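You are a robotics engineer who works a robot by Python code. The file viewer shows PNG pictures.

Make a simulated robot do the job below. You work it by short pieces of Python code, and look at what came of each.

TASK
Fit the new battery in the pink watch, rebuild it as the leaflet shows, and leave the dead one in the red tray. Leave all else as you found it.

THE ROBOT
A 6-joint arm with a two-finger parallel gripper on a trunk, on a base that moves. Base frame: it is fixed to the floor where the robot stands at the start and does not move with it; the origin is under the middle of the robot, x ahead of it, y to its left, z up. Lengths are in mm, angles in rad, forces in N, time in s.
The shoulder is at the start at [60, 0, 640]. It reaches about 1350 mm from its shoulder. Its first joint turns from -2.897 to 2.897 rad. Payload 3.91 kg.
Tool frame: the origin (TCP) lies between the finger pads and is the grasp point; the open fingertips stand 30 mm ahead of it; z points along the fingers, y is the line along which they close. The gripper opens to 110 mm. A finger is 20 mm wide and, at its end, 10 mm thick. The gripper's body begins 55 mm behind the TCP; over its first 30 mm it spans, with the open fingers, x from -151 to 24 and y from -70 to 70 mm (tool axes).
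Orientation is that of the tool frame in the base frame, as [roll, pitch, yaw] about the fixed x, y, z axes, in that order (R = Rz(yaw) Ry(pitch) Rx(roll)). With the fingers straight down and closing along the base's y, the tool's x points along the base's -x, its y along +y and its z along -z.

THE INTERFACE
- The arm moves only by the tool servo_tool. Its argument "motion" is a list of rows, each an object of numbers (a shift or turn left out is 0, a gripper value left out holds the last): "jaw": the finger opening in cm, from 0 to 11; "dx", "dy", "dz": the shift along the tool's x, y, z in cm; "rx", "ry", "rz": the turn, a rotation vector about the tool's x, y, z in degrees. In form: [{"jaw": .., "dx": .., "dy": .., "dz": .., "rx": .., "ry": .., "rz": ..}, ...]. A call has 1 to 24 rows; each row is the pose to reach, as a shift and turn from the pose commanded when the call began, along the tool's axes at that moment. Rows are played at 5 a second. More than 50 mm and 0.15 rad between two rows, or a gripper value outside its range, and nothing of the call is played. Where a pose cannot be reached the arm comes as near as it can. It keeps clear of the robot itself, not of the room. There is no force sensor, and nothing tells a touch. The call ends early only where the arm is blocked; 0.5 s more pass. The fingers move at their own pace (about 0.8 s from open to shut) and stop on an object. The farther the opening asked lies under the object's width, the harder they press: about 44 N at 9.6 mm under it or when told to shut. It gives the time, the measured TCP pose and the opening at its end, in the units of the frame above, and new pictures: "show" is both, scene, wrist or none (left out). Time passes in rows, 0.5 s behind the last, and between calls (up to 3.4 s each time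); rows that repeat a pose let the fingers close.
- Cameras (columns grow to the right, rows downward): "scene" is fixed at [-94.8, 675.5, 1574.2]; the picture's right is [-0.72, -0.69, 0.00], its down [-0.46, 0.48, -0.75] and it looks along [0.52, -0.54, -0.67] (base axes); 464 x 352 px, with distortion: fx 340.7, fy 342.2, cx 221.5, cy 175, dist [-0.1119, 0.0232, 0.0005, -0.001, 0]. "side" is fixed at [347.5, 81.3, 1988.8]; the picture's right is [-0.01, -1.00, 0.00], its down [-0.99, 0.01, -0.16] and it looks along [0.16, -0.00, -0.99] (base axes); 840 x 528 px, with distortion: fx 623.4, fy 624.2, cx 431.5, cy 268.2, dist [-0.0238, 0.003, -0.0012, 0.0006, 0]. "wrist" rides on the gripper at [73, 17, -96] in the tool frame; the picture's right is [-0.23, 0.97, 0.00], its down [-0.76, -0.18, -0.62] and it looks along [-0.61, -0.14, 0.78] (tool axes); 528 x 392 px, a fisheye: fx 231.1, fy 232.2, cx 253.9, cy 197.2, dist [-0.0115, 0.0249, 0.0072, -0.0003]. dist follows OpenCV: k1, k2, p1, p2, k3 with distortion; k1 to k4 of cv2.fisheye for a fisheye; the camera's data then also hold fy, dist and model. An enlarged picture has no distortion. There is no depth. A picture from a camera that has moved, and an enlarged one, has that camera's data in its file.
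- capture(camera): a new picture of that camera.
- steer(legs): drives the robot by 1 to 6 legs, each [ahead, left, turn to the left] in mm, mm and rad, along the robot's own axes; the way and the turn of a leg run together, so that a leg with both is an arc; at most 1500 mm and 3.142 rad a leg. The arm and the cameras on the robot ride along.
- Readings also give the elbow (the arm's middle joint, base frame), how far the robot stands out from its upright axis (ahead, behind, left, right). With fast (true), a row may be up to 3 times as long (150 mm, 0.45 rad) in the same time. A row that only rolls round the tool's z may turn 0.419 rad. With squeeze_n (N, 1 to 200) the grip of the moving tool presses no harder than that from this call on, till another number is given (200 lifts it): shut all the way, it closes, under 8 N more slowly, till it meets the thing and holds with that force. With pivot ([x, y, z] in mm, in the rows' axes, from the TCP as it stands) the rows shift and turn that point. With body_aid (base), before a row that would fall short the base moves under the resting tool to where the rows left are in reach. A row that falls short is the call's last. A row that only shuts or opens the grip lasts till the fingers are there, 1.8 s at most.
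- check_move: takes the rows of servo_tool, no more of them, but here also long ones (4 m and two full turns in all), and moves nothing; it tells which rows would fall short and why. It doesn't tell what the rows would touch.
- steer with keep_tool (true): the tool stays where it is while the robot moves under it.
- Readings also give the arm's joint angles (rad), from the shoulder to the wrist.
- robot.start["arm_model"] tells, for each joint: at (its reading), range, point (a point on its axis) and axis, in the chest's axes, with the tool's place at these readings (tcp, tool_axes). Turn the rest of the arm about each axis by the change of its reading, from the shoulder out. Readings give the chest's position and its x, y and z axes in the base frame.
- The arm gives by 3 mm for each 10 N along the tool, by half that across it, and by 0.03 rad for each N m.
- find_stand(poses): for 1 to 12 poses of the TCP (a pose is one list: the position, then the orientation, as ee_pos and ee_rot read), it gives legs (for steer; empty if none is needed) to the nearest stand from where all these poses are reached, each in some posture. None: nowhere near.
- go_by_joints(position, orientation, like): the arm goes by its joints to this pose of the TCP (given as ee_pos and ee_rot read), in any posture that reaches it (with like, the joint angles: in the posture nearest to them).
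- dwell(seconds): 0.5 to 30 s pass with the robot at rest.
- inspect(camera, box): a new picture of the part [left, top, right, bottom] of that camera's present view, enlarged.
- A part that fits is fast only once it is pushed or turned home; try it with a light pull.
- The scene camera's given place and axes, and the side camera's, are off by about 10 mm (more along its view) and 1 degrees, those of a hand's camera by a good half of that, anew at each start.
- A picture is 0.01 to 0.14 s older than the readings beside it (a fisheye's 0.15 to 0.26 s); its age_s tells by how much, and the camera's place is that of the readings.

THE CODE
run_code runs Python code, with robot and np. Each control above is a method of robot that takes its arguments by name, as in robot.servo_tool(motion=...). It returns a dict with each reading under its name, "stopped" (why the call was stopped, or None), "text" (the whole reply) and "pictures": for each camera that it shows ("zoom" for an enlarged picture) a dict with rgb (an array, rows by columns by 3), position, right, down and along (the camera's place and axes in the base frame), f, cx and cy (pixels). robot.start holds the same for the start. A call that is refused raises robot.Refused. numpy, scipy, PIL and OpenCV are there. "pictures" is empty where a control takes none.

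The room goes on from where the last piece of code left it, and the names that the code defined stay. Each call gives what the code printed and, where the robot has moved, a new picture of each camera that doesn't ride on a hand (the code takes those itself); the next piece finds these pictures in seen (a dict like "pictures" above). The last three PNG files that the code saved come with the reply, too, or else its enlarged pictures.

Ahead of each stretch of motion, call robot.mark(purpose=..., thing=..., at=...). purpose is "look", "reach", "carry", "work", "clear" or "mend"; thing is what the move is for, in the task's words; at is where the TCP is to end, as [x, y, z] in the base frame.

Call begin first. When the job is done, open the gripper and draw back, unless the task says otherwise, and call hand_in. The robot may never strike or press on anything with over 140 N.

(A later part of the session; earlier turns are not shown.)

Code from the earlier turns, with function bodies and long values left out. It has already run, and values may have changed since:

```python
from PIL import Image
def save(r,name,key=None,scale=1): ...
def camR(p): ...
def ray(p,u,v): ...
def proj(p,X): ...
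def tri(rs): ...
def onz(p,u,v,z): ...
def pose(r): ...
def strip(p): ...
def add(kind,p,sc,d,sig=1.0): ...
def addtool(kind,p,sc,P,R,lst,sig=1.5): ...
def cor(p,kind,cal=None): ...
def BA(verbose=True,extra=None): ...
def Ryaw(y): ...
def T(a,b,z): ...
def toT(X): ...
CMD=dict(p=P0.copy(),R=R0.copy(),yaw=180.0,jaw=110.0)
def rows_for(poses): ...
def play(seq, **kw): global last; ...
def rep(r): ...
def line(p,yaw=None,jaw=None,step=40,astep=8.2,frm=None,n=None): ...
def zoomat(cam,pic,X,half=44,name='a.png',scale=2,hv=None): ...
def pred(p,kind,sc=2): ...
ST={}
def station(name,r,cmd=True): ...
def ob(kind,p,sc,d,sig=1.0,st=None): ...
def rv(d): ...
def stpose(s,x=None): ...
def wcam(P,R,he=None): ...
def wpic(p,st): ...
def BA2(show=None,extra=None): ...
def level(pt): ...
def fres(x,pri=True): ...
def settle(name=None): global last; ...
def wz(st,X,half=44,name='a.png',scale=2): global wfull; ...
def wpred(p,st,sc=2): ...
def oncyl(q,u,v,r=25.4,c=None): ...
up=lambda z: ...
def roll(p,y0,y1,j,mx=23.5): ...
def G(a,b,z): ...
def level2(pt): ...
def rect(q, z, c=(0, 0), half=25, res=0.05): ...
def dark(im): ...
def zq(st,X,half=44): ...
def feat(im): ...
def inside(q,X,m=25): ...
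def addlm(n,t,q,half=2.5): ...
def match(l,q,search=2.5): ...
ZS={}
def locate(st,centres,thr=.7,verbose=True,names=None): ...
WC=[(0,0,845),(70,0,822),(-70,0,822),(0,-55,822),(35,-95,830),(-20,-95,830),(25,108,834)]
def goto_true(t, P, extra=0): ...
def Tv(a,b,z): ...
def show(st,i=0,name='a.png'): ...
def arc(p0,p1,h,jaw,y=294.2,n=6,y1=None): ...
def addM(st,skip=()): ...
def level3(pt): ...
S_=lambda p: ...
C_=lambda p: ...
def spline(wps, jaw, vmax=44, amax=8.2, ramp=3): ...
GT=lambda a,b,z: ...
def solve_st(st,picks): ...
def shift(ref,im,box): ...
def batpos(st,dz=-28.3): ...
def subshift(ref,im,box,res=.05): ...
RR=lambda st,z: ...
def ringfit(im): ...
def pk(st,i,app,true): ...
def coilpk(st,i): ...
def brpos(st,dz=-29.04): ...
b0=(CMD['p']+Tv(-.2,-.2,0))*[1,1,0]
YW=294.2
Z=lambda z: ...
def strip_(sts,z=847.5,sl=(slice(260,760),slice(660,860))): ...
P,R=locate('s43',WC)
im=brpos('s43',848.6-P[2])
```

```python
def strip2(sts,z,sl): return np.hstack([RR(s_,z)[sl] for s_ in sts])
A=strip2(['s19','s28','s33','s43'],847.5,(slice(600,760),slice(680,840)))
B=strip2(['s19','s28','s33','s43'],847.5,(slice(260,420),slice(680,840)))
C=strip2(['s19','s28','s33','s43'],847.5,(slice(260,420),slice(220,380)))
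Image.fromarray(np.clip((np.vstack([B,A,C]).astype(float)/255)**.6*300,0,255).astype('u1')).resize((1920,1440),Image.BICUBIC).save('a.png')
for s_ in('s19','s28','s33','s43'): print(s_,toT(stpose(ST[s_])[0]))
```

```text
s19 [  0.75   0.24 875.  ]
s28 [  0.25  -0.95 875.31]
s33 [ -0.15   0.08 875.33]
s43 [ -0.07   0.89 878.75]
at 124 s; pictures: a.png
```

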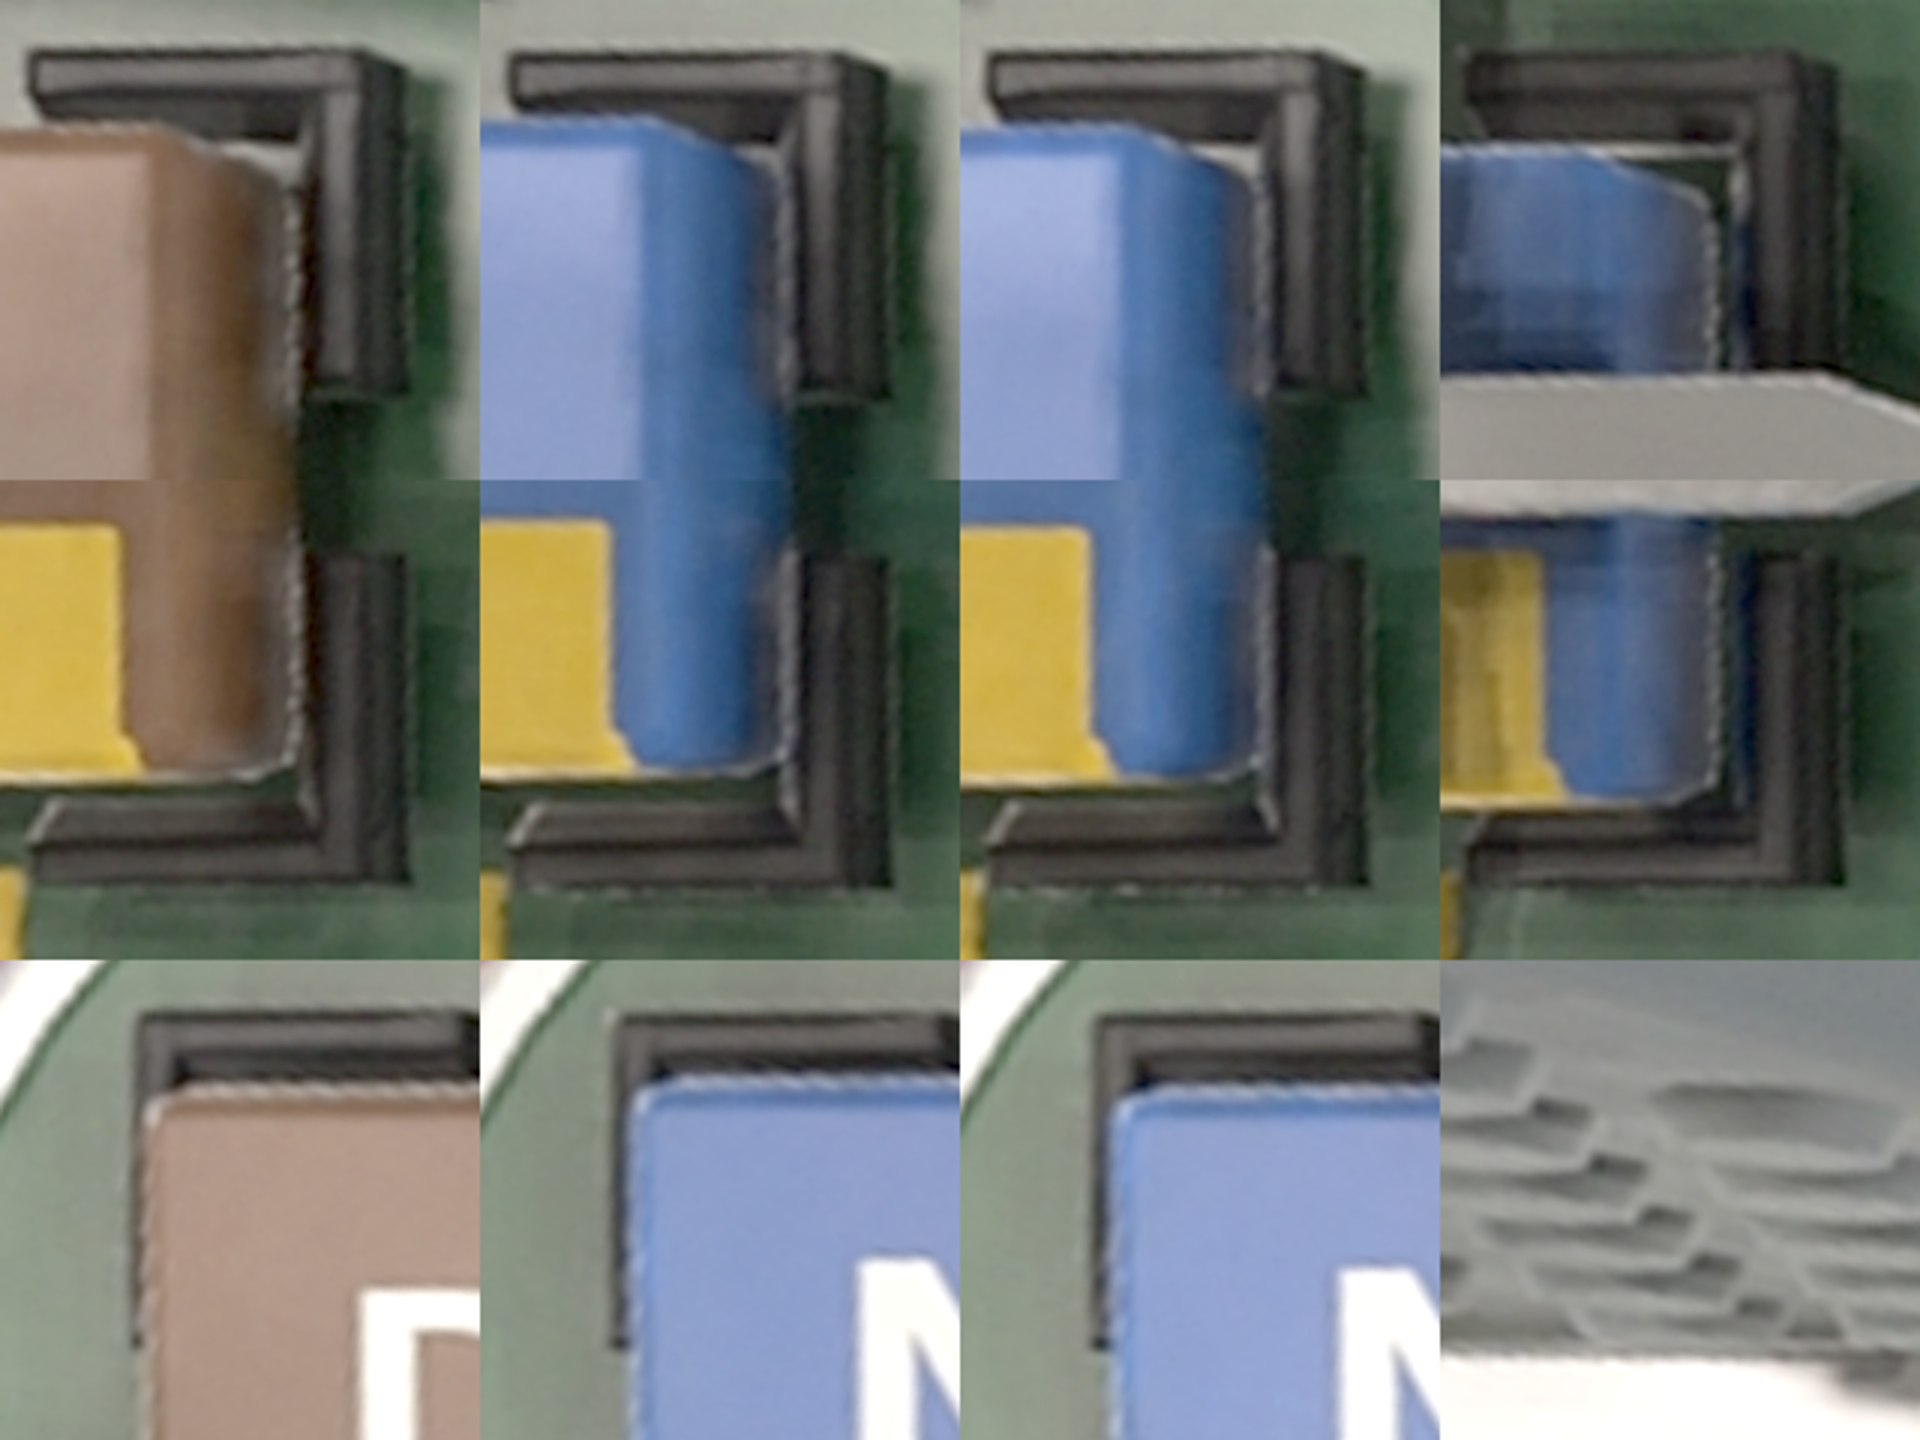

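```python
robot.mark(purpose='work',thing='bracket',at=T(-.1,.2,877.6).tolist())
b0=b0+Tv(0,-.15,0)
r=play([(Z(z),YW,0) for z in(880.5,882,880,878.2,876.5,874.5,872.8,872.8)])
wfull=settle('s44'); P,R=locate('s44',WC); im=brpos('s44',848.6-P[2]); print('battery',subshift(RR('s33',847.5),RR('s44',847.5),[630,712,712,775])); show('s44')
```

```text
t 126.3 tcp [ 652.4 -418.5  876.9] T [ -0.91   0.94 876.9 ] err [-1.11  2.09  6.3 ] roterr [-0.04  0.08  0.08] yaw 294.2 w 10.0 q7 -149.7
t 126.8 tcp [ 652.4 -418.5  876.9] T [ -0.91   0.94 876.9 ] err [-1.11  2.09  6.3 ] roterr [0.01 0.11 0.08] yaw 294.2 w 10.0 q7 -149.7
s44 hand [ -0.1    0.31 877.59] +- [0.08 0.08 0.07] true-cmd [-0.3   1.46  6.99] rot [0.04 0.04 0.2 ] n 11 rms 0.11 ['h0', 'h1', 'h2', 'h3', 'h4', 'sE', 'bk1', 'bk2', 'tab1', 'tab2', 'bolt']
L ([0.03, 0.12], 0.59) R ([-0.09, 0.04], 0.61) top 848.6
battery ([-0.41, 0.41], 0.81)
at 127 s; pictures: scene, side, a.png
```

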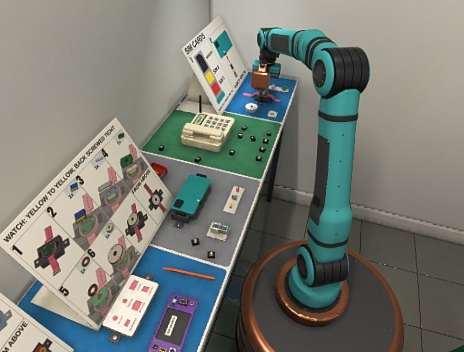

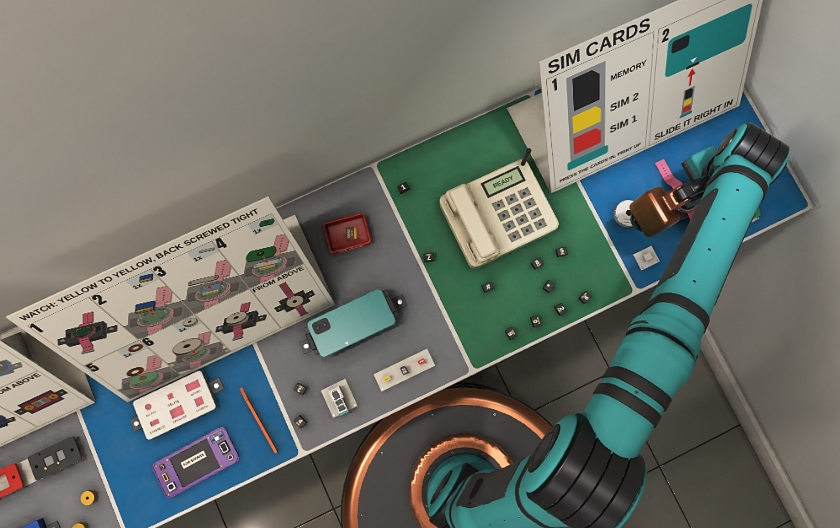

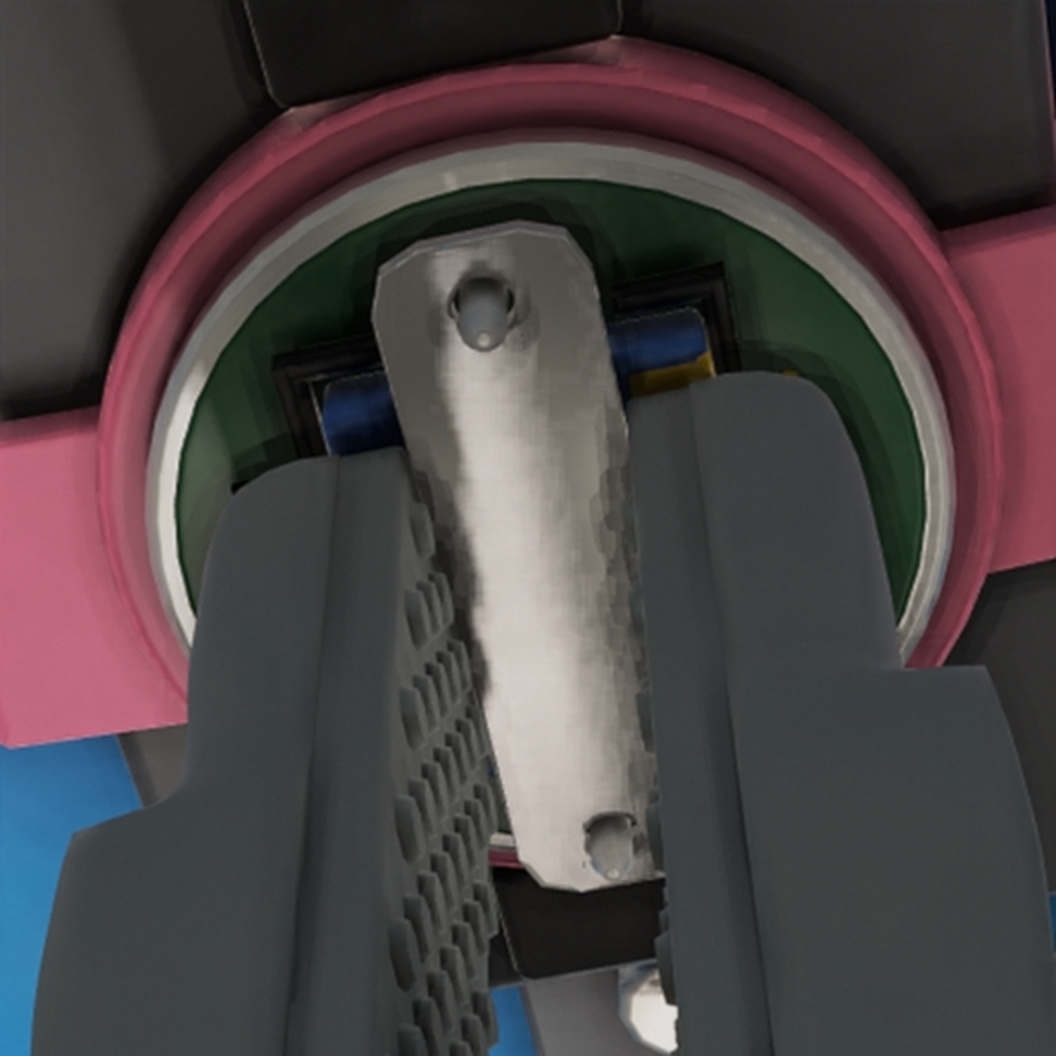

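```python
robot.mark(purpose='clear',thing='bracket',at=T(0,0,890).tolist())
r=play([(Z(875.5),YW,0),(Z(877.3),YW,0),(Z(877.3),YW,18)],squeeze_n=15)
r=play([(Z(879.5),YW,18),(Z(884),YW,34)])
wfull=settle('s45'); P,R=locate('s45',WC); im=brpos('s45',848.6-P[2]); print('battery',subshift(RR('s33',847.5),RR('s45',847.5),[630,712,712,775])); show('s45'); Image.fromarray(im).save('b.png')
```

```text
t 128.5 tcp [ 652.2 -418.4  876.4] T [ -1.05   1.11 876.4 ] err [-1.25  2.26  1.3 ] roterr [-0.17 -0.18  0.31] yaw 294.2 w 18.0 q7 -149.7
t 129.5 tcp [ 653.9 -419.9  883.5] T [ -0.11  -0.96 883.5 ] err [-0.31  0.19  1.7 ] roterr [-0.07 -0.13  0.31] yaw 294.2 w 34.1 q7 -149.7
t 130.0 tcp [ 653.9 -419.9  883.7] T [ -0.11  -0.96 883.7 ] err [-0.31  0.19  1.9 ] roterr [-0.07 -0.13  0.31] yaw 294.2 w 34.1 q7 -149.7
s45 hand [ -0.05   0.04 884.19] +- [0.09 0.1  0.08] true-cmd [-0.25  1.19  2.39] rot [-0.13  0.01  0.23] n 11 rms 0.14 ['h0', 'h1', 'h2', 'h3', 'h4', 'sE', 'bk1', 'bk2', 'tab1', 'tab2', 'bolt']
L ([0.51, -1.32], 0.15) R ([-0.93, 0.48], 0.16) top 848.6
battery ([-0.43, -0.02], 0.27)
at 130 s; pictures: scene, side, a.png, b.png
```

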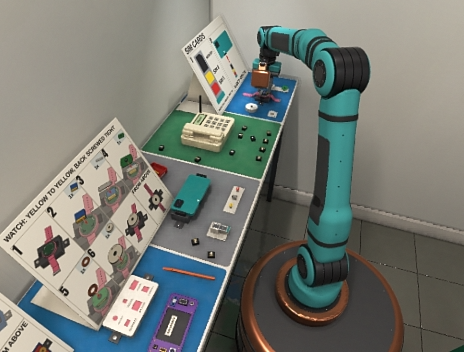

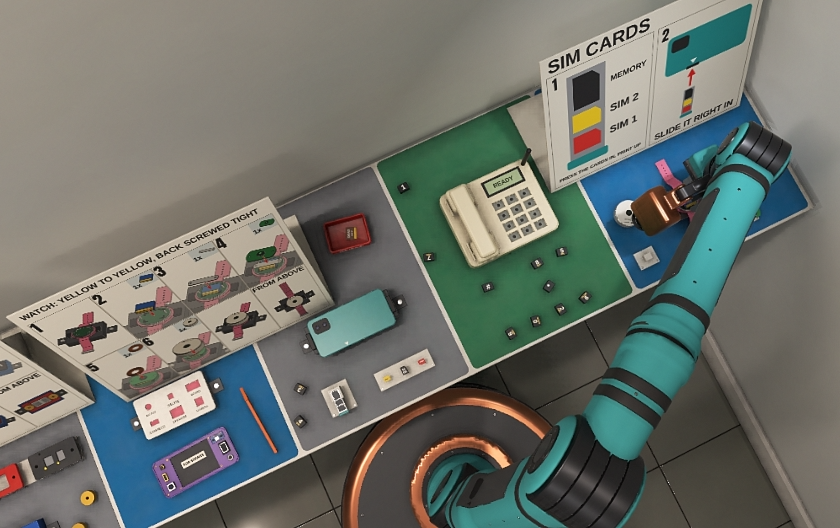

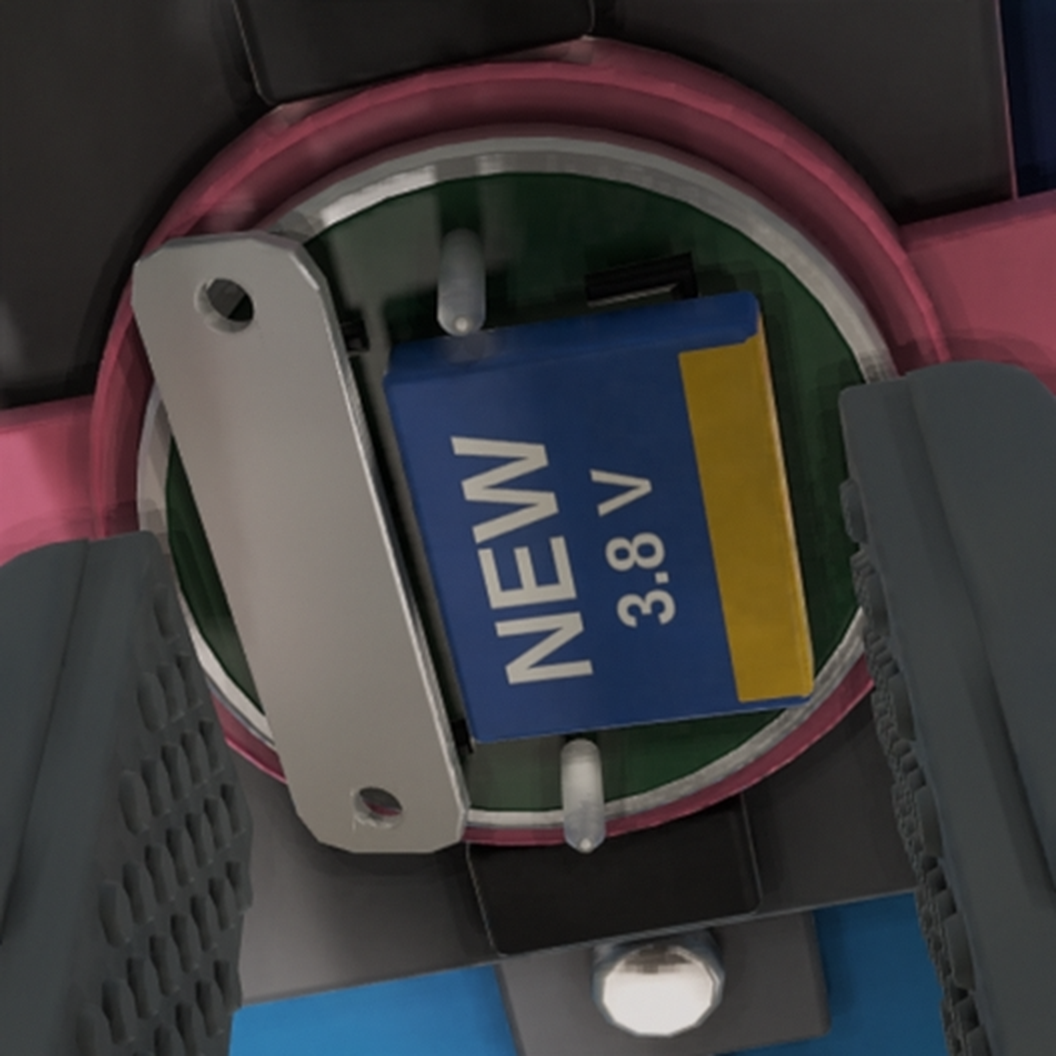

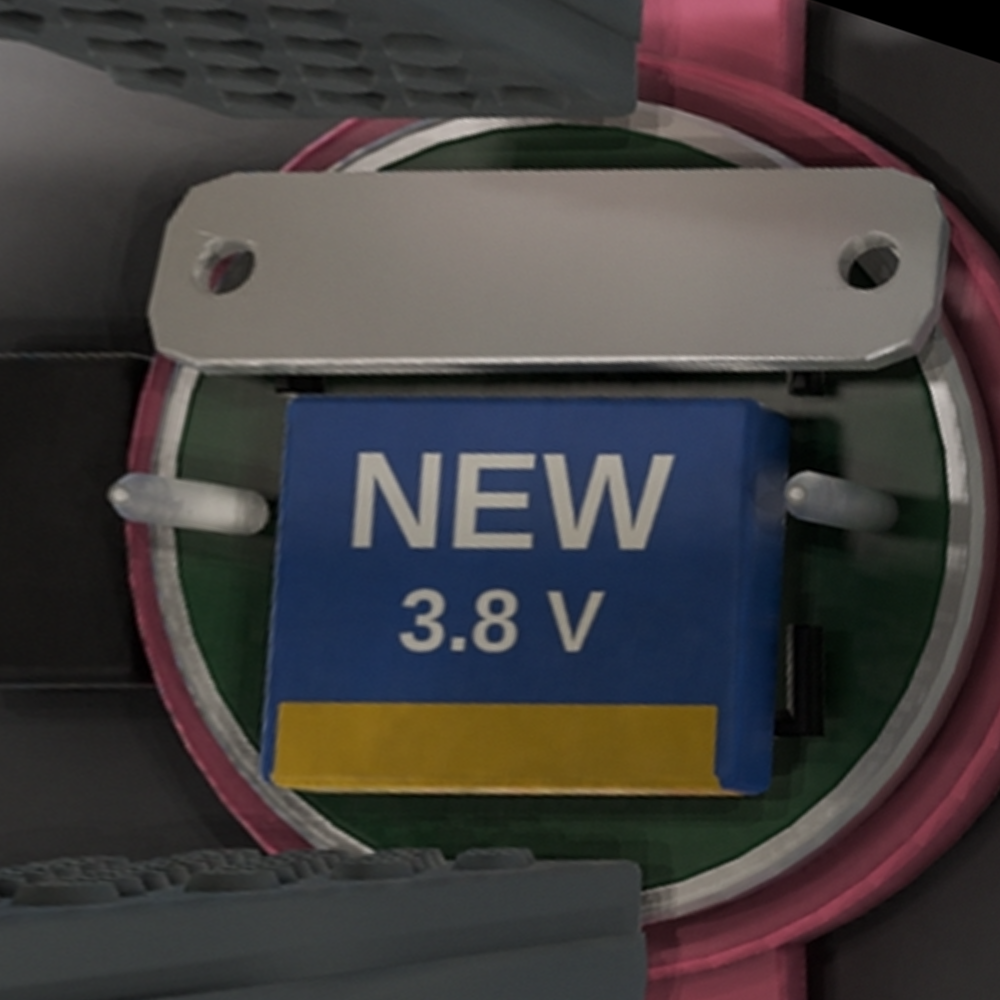

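```python
q=wpic(ZS['s45'][0],'s45')
for z in(845,845.5,846,846.5,847):
    A_,B_=toT(onz(q,223/2,303/2,z)),toT(onz(q,377/2,806/2,z)); print(z,A_,B_,np.linalg.norm(A_-B_))
for z in(843.5,844,844.5,845,846,847,847.5,848):
    a1,a2=toT(onz(q,134/2,268/2,z)),toT(onz(q,300/2,820/2,z)); b1,b2=toT(onz(q,324/2,290/2,z)),toT(onz(q,459/2,810/2,z))
    print(z,'+a edge',a1[:2],a2[:2],round(np.linalg.norm(a1-a2),2),'-a edge',b1[:2],b2[:2],round(np.linalg.norm(b1-b2),2))
m1=save(robot.inspect(camera='scene',box=[254,84,274,99]),'a.png',scale=2)
m2=save(robot.inspect(camera='side',box=[665,185,715,216]),'b.png')
m3=wz('s45',T(12,0,845),half=30,name='c.png')
```

```text
845 [ 12.66 -17.04 845.  ] [ 12.32  16.18 845.  ] 33.221971193762236
845.5 [ 12.56 -17.25 845.5 ] [ 12.23  15.84 845.5 ] 33.093504515226094
846 [ 12.47 -17.46 846.  ] [ 12.13  15.5  846.  ] 32.96503783669001
846.5 [ 12.37 -17.67 846.5 ] [ 12.03  15.16 846.5 ] 32.836571158153816
847 [ 12.27 -17.89 847.  ] [ 11.94  14.82 847.  ] 32.70810447961768
843.5 +a edge [ 17.02 -19.32] [17.46 17.22] 36.54 -a edge [  7.52 -15.96] [ 7.79 18.56] 34.52
844 +a edge [ 16.91 -19.52] [17.35 16.88] 36.4 -a edge [  7.44 -16.17] [ 7.72 18.21] 34.39
844.5 +a edge [ 16.79 -19.72] [17.23 16.53] 36.26 -a edge [  7.36 -16.38] [ 7.64 17.87] 34.25
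845 +a edge [ 16.68 -19.92] [17.12 16.19] 36.12 -a edge [  7.29 -16.6 ] [ 7.56 17.52] 34.12
846 +a edge [ 16.45 -20.33] [16.89 15.51] 35.84 -a edge [  7.13 -17.02] [ 7.4  16.83] 33.86
847 +a edge [ 16.23 -20.73] [16.66 14.83] 35.56 -a edge [  6.98 -17.45] [ 7.25 16.14] 33.59
847.5 +a edge [ 16.11 -20.93] [16.54 14.49] 35.42 -a edge [  6.9  -17.67] [ 7.17 15.8 ] 33.46
848 +a edge [ 16.   -21.13] [16.43 14.15] 35.28 -a edge [  6.82 -17.88] [ 7.09 15.45] 33.33
at 130 s; pictures: a.png, b.png, c.png
```

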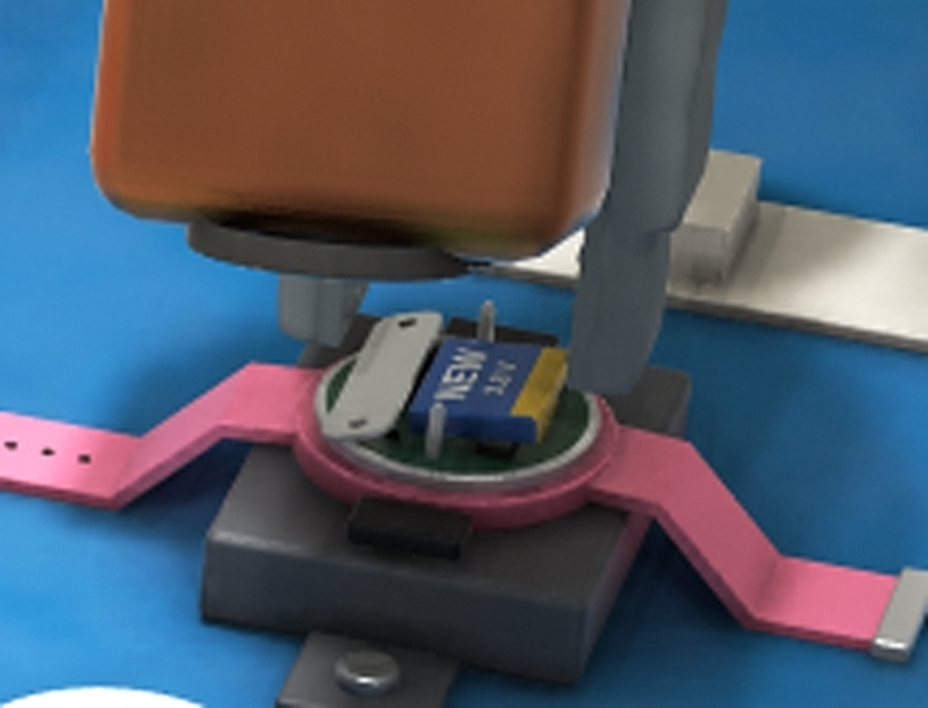

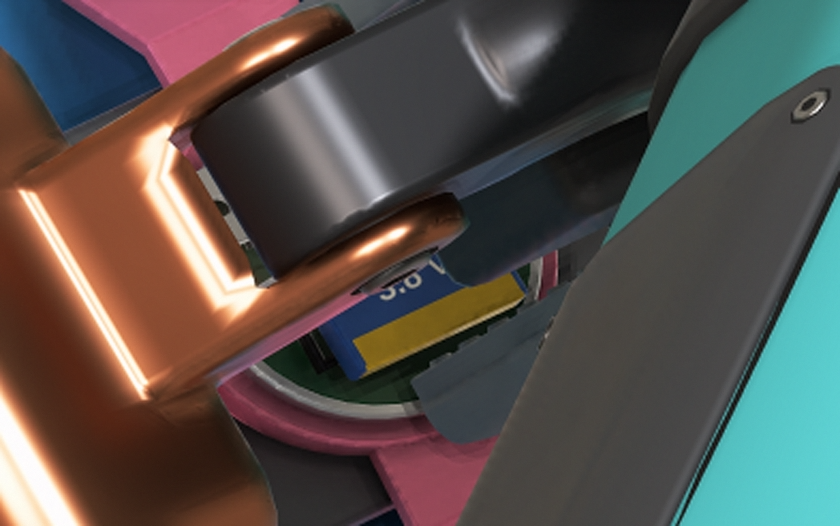

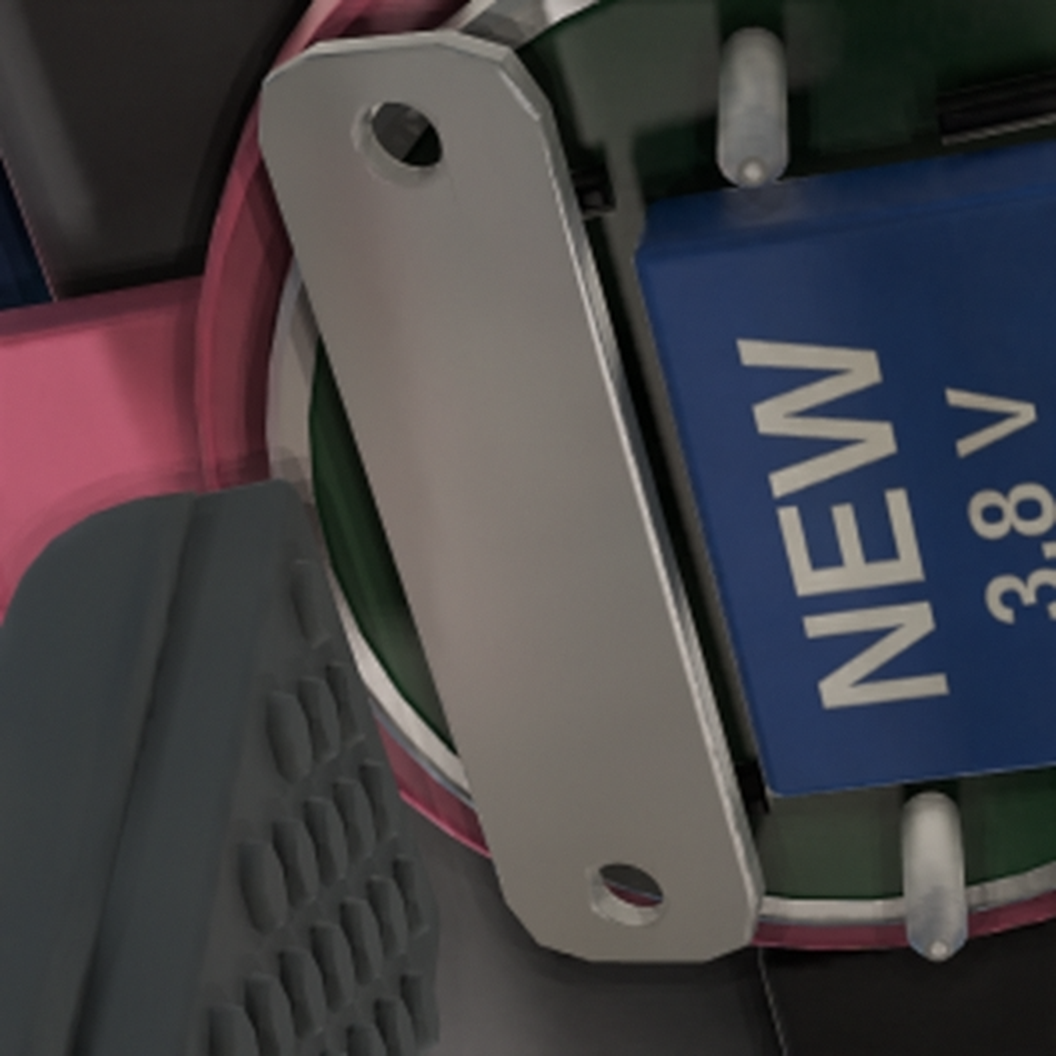

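```python
import inspect as _i
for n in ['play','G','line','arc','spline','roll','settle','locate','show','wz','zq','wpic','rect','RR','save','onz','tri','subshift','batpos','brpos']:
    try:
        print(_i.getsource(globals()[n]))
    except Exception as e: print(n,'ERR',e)
print(type(ST['s45']), ST['s45'].keys() if isinstance(ST['s45'],dict) else len(ST['s45']))
r=robot.capture(camera='wrist')
from PIL import Image
Image.fromarray(r['pictures']['wrist']['rgb']).resize((1056,784),Image.LANCZOS).save('w.png')
```

```text
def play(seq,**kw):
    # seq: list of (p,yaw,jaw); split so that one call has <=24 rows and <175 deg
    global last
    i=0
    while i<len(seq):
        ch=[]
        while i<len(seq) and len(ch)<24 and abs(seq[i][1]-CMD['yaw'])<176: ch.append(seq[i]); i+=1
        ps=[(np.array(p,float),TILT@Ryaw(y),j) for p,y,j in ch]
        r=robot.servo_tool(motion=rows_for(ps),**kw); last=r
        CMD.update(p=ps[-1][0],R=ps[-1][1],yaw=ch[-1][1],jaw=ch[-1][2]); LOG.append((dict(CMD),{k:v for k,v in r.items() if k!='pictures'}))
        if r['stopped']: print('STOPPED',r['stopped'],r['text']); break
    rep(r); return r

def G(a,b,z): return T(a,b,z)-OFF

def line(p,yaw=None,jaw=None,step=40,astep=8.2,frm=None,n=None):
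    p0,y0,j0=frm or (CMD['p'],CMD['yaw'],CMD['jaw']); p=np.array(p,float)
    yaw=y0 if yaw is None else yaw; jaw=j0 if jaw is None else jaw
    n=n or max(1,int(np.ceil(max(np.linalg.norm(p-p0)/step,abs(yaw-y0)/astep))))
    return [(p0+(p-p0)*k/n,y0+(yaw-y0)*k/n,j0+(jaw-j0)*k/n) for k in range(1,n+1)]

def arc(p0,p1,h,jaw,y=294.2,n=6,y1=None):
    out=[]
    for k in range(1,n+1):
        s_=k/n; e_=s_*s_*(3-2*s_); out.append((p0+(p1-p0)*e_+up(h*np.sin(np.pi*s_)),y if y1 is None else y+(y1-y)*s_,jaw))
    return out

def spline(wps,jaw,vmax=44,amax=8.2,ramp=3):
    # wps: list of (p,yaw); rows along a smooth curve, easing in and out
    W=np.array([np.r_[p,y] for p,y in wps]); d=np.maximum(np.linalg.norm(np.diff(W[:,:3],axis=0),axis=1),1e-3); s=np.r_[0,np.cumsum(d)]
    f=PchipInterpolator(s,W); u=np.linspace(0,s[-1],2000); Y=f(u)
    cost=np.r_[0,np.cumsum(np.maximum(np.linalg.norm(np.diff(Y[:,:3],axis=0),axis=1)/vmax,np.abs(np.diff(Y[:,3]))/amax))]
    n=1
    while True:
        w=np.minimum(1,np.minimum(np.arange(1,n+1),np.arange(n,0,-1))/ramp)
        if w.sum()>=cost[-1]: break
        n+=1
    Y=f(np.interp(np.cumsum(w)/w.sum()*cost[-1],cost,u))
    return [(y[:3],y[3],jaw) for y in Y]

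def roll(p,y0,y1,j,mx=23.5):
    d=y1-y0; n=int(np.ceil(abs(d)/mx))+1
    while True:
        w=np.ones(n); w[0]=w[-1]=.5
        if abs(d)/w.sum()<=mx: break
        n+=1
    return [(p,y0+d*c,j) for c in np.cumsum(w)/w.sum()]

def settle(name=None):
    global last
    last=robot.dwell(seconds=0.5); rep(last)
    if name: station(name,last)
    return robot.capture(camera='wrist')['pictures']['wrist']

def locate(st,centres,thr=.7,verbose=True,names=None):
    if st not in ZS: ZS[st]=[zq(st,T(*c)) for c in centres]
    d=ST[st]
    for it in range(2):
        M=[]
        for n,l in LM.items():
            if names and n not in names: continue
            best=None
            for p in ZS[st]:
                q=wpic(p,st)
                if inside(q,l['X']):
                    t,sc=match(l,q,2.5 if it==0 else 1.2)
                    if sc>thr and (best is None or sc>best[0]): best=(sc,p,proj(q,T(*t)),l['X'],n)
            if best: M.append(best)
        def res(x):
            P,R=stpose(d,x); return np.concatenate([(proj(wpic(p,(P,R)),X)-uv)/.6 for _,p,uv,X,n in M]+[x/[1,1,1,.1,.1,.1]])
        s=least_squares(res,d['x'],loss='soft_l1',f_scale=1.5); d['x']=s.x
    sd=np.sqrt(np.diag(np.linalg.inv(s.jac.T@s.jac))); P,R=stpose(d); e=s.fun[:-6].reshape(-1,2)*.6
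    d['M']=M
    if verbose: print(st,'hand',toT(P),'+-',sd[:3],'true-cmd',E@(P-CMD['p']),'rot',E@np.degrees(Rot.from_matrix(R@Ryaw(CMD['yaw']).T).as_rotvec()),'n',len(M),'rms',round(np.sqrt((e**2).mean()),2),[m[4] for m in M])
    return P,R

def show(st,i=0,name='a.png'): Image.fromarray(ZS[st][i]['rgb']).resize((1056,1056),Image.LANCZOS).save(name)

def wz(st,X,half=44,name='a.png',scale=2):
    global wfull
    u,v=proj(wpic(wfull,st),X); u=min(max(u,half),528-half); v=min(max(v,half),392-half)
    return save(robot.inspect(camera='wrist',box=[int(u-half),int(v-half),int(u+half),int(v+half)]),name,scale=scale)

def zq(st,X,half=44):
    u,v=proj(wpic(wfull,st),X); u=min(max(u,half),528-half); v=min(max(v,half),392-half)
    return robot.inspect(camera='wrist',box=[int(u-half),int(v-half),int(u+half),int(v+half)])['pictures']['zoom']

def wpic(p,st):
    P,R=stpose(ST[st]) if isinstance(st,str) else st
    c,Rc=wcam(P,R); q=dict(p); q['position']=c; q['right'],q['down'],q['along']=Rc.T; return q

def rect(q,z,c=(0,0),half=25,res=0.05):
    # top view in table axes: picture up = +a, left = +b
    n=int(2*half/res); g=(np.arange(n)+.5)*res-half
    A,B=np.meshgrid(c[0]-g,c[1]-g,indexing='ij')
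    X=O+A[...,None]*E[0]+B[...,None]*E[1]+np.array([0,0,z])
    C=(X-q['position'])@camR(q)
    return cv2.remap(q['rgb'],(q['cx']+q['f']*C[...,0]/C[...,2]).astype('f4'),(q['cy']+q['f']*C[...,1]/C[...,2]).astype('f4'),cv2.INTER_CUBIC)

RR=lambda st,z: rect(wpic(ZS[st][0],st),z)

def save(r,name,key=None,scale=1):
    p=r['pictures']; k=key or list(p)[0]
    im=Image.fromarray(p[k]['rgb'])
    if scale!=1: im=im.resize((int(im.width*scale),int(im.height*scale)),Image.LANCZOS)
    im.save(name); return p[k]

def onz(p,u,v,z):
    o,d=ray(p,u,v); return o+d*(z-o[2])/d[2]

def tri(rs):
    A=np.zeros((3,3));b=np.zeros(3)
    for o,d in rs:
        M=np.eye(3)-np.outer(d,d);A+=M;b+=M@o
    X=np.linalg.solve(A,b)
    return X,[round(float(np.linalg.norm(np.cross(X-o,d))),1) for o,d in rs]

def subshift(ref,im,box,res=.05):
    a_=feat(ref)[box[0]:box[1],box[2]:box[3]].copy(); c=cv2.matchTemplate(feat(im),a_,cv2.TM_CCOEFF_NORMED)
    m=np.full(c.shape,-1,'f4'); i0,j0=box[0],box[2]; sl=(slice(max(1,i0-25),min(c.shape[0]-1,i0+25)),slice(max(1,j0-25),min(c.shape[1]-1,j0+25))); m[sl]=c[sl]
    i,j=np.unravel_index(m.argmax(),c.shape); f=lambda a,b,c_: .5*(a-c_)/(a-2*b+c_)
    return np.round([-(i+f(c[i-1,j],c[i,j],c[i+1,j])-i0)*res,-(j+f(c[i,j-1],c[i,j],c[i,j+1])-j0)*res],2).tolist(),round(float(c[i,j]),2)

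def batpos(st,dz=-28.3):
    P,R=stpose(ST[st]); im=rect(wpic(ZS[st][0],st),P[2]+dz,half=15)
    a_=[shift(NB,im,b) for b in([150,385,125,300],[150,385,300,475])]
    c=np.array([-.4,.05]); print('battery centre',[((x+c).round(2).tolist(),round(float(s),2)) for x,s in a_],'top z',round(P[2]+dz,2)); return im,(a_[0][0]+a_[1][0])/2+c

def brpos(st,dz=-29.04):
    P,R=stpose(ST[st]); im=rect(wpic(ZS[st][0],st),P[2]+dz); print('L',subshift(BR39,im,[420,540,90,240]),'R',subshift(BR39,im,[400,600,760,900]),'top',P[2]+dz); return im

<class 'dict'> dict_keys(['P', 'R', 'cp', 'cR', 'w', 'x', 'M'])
at 130 s; pictures: w.png
```

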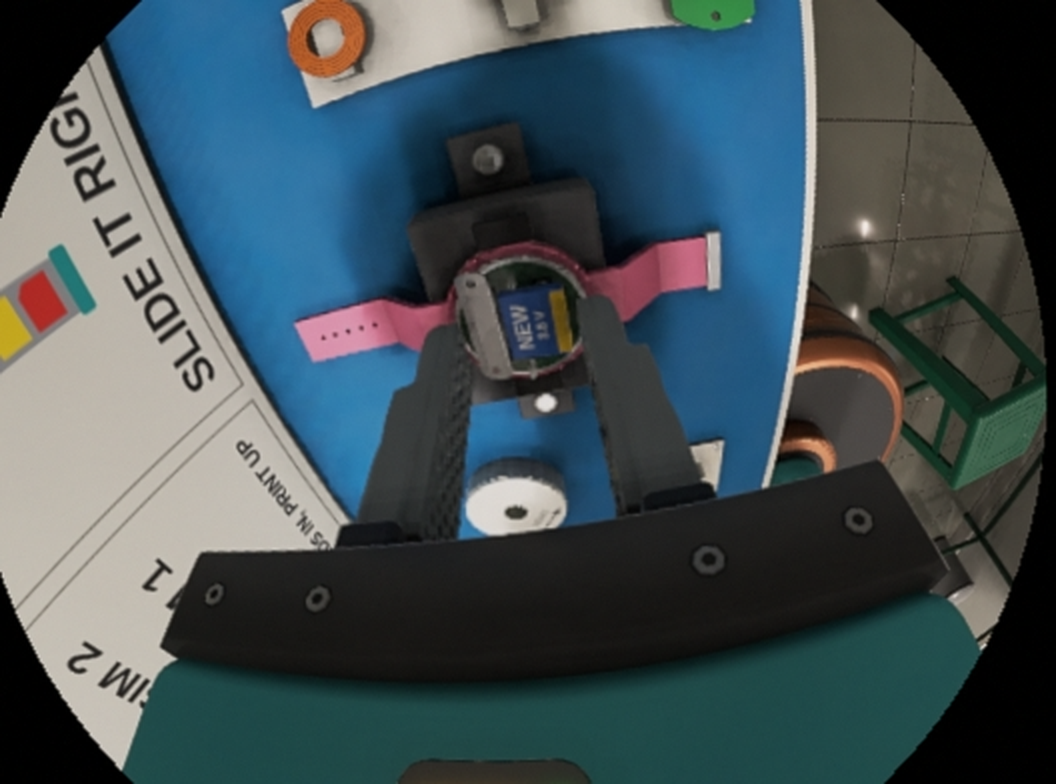

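```python
show('s45',0,'a.png')
Image.fromarray(RR('s45',846)).save('b.png')
Image.fromarray(RR('s18',847.6)).save('c.png')
print(stpose(ST['s45']), toT(stpose(ST['s45'])[0]))
print(last['text'])
```

```text
(array([ 653.55, -418.97,  884.19]), array([[ 0.41, -0.91,  0.  ],
       [-0.91, -0.41, -0.  ],
       [ 0.  ,  0.  , -1.  ]])) [ -0.05   0.04 884.19]
time: 130.0
ee_pos: [653.9, -419.9, 883.7]
ee_rot: [-3.14, -0.002, -1.143]
grip_width: 34.1
joint angles: [0.614, 0.237, 0.0, 1.623, -0.002, 1.276, -2.613]
elbow: [212.9, -108.4, 1207.3]
robot x, y, heading: [-0.1, -0.7, 0.006]
stands out: [719.0, 305.0, 305.0, 517.0]
chest position: [62.0, -1.7, 639.4]
chest axes: [[1.0, 0.0, -0.0036], [0.0, 1.0, 0.0018], [0.0036, -0.0018, 1.0]]
at 130 s; pictures: a.png, b.png, c.png
```

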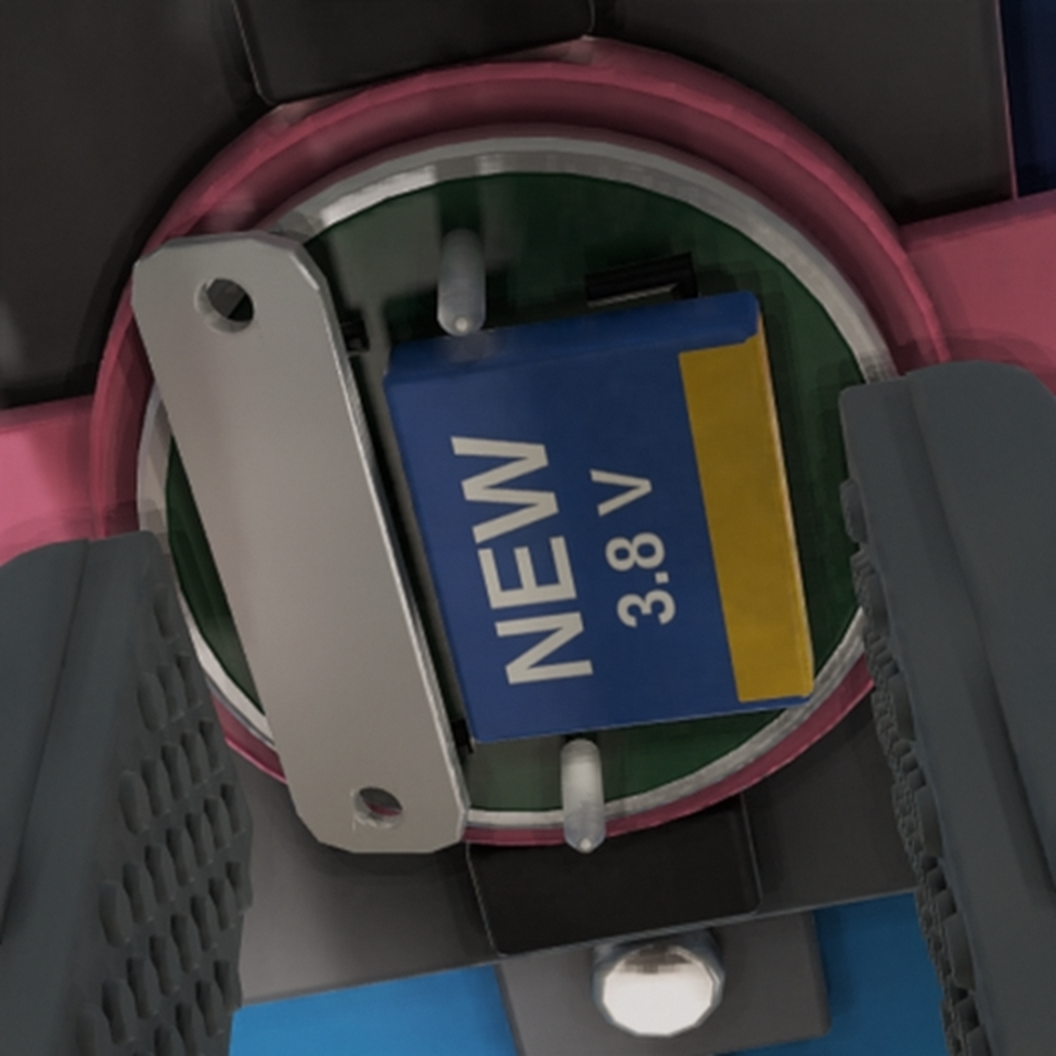

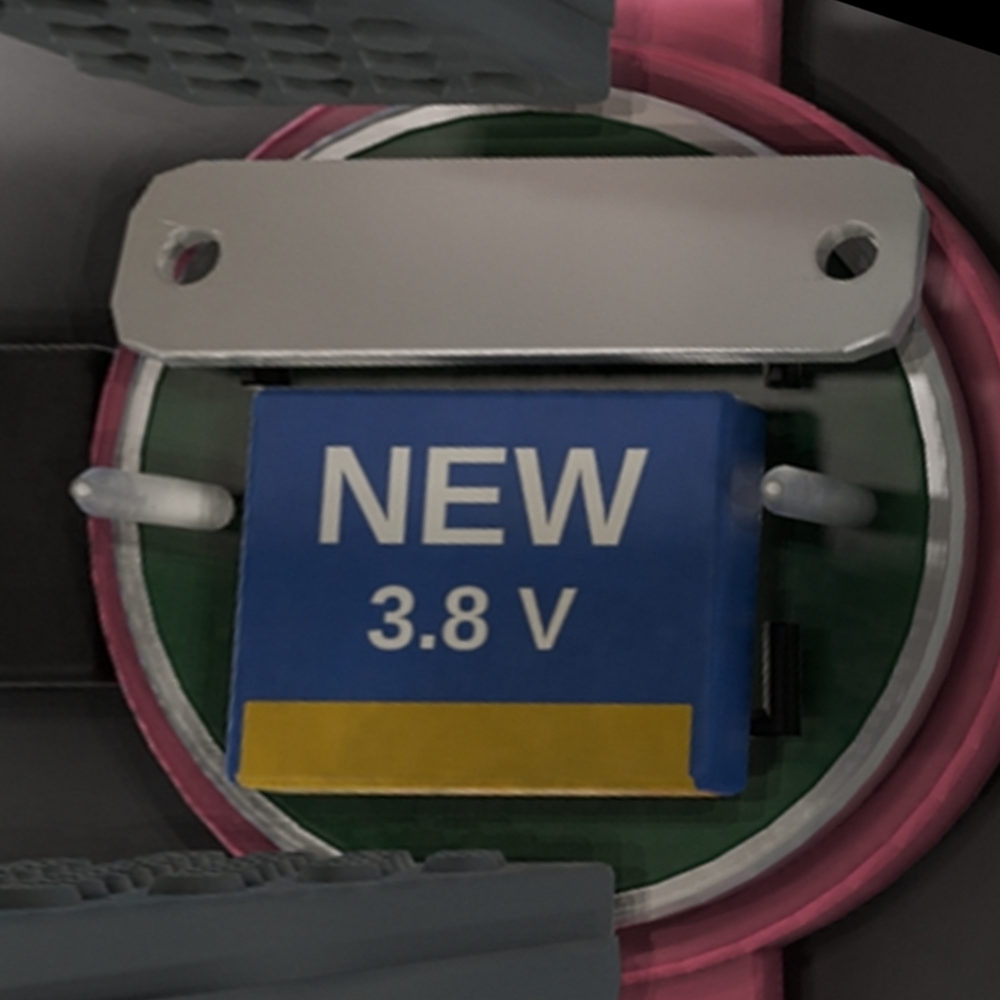

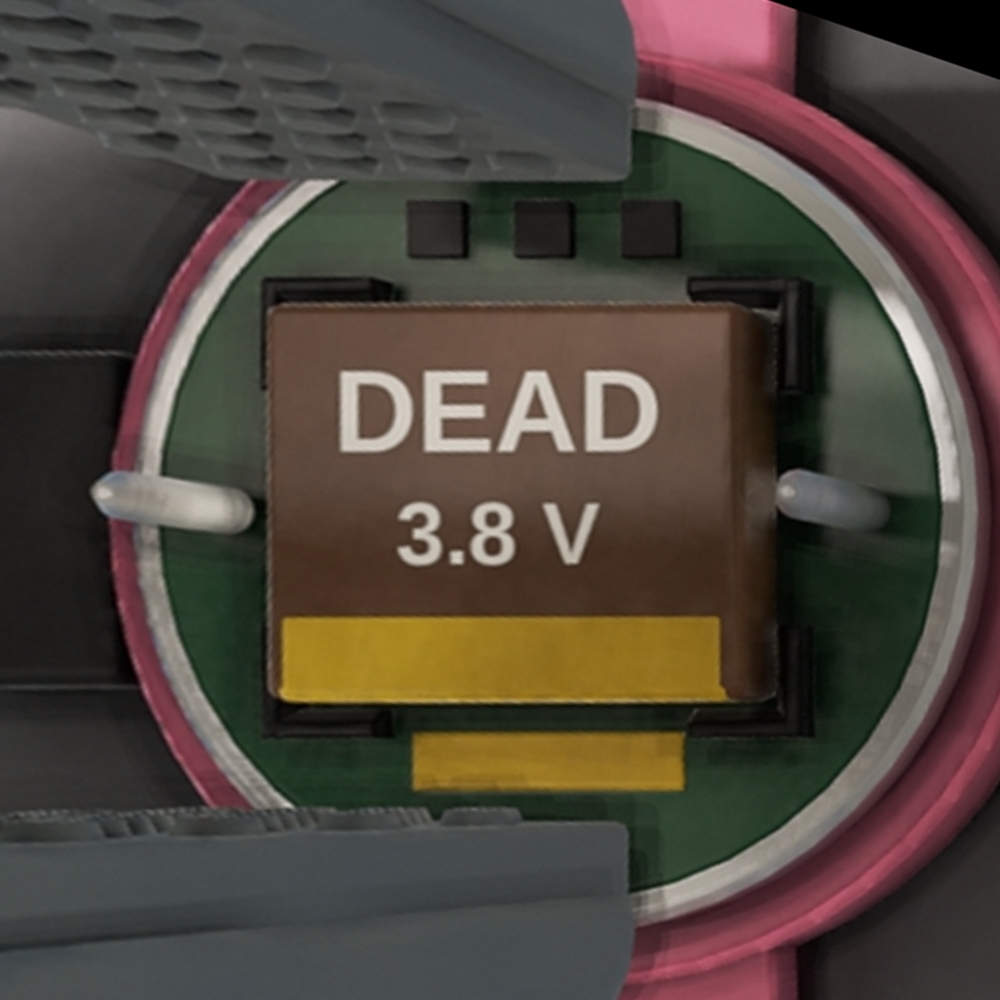

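```python
robot.mark(purpose='mend',thing='bracket',at=T(12.3,-1.0,874.5).tolist())
p0=CMD['p'].copy(); p1=G(12.3,-1.0,885)
seq=arc(p0,p1,4,34,y=294.2,n=11,y1=204.2)
seq=[(p,y,34+(52-34)*min(1,(k+1)/5)) for k,(p,y,j) in enumerate(seq)]
seq+=[(G(12.3,-1.0,881.5),204.2,52),(G(12.3,-1.0,879.5),204.2,52)]
play(seq)
wfull=settle('s46')
P,R=locate('s46',[(5,0,845)]+WC[1:])
show('s46',0,'a.png'); Image.fromarray(RR('s46',846)).save('b.png')
Image.fromarray(wfull['rgb']).resize((1056,784),Image.LANCZOS).save('w.png')
```

```text
t 132.9 tcp [ 665.7 -415.3  880.5] T [ 12.53  -1.6  880.5 ] err [0.13 0.8  3.2 ] roterr [-0.02  0.12  0.24] yaw 204.2 w 52.0 q7 -58.9
t 133.4 tcp [ 665.7 -415.4  880.6] T [ 12.49  -1.69 880.6 ] err [0.09 0.71 3.3 ] roterr [-0.1   0.14  0.36] yaw 204.2 w 52.0 q7 -59.0
s46 hand [ 12.37  -1.64 879.49] +- [0.11 0.11 0.09] true-cmd [-0.03  0.76  2.19] rot [-0.01  0.17  0.42] n 11 rms 1.65 ['h0', 'h1', 'h2', 'h3', 'h4', 'sE', 'bk1', 'bk2', 'tab1', 'tab2', 'bolt']
at 133 s; pictures: scene, side, a.png, b.png, w.png
```

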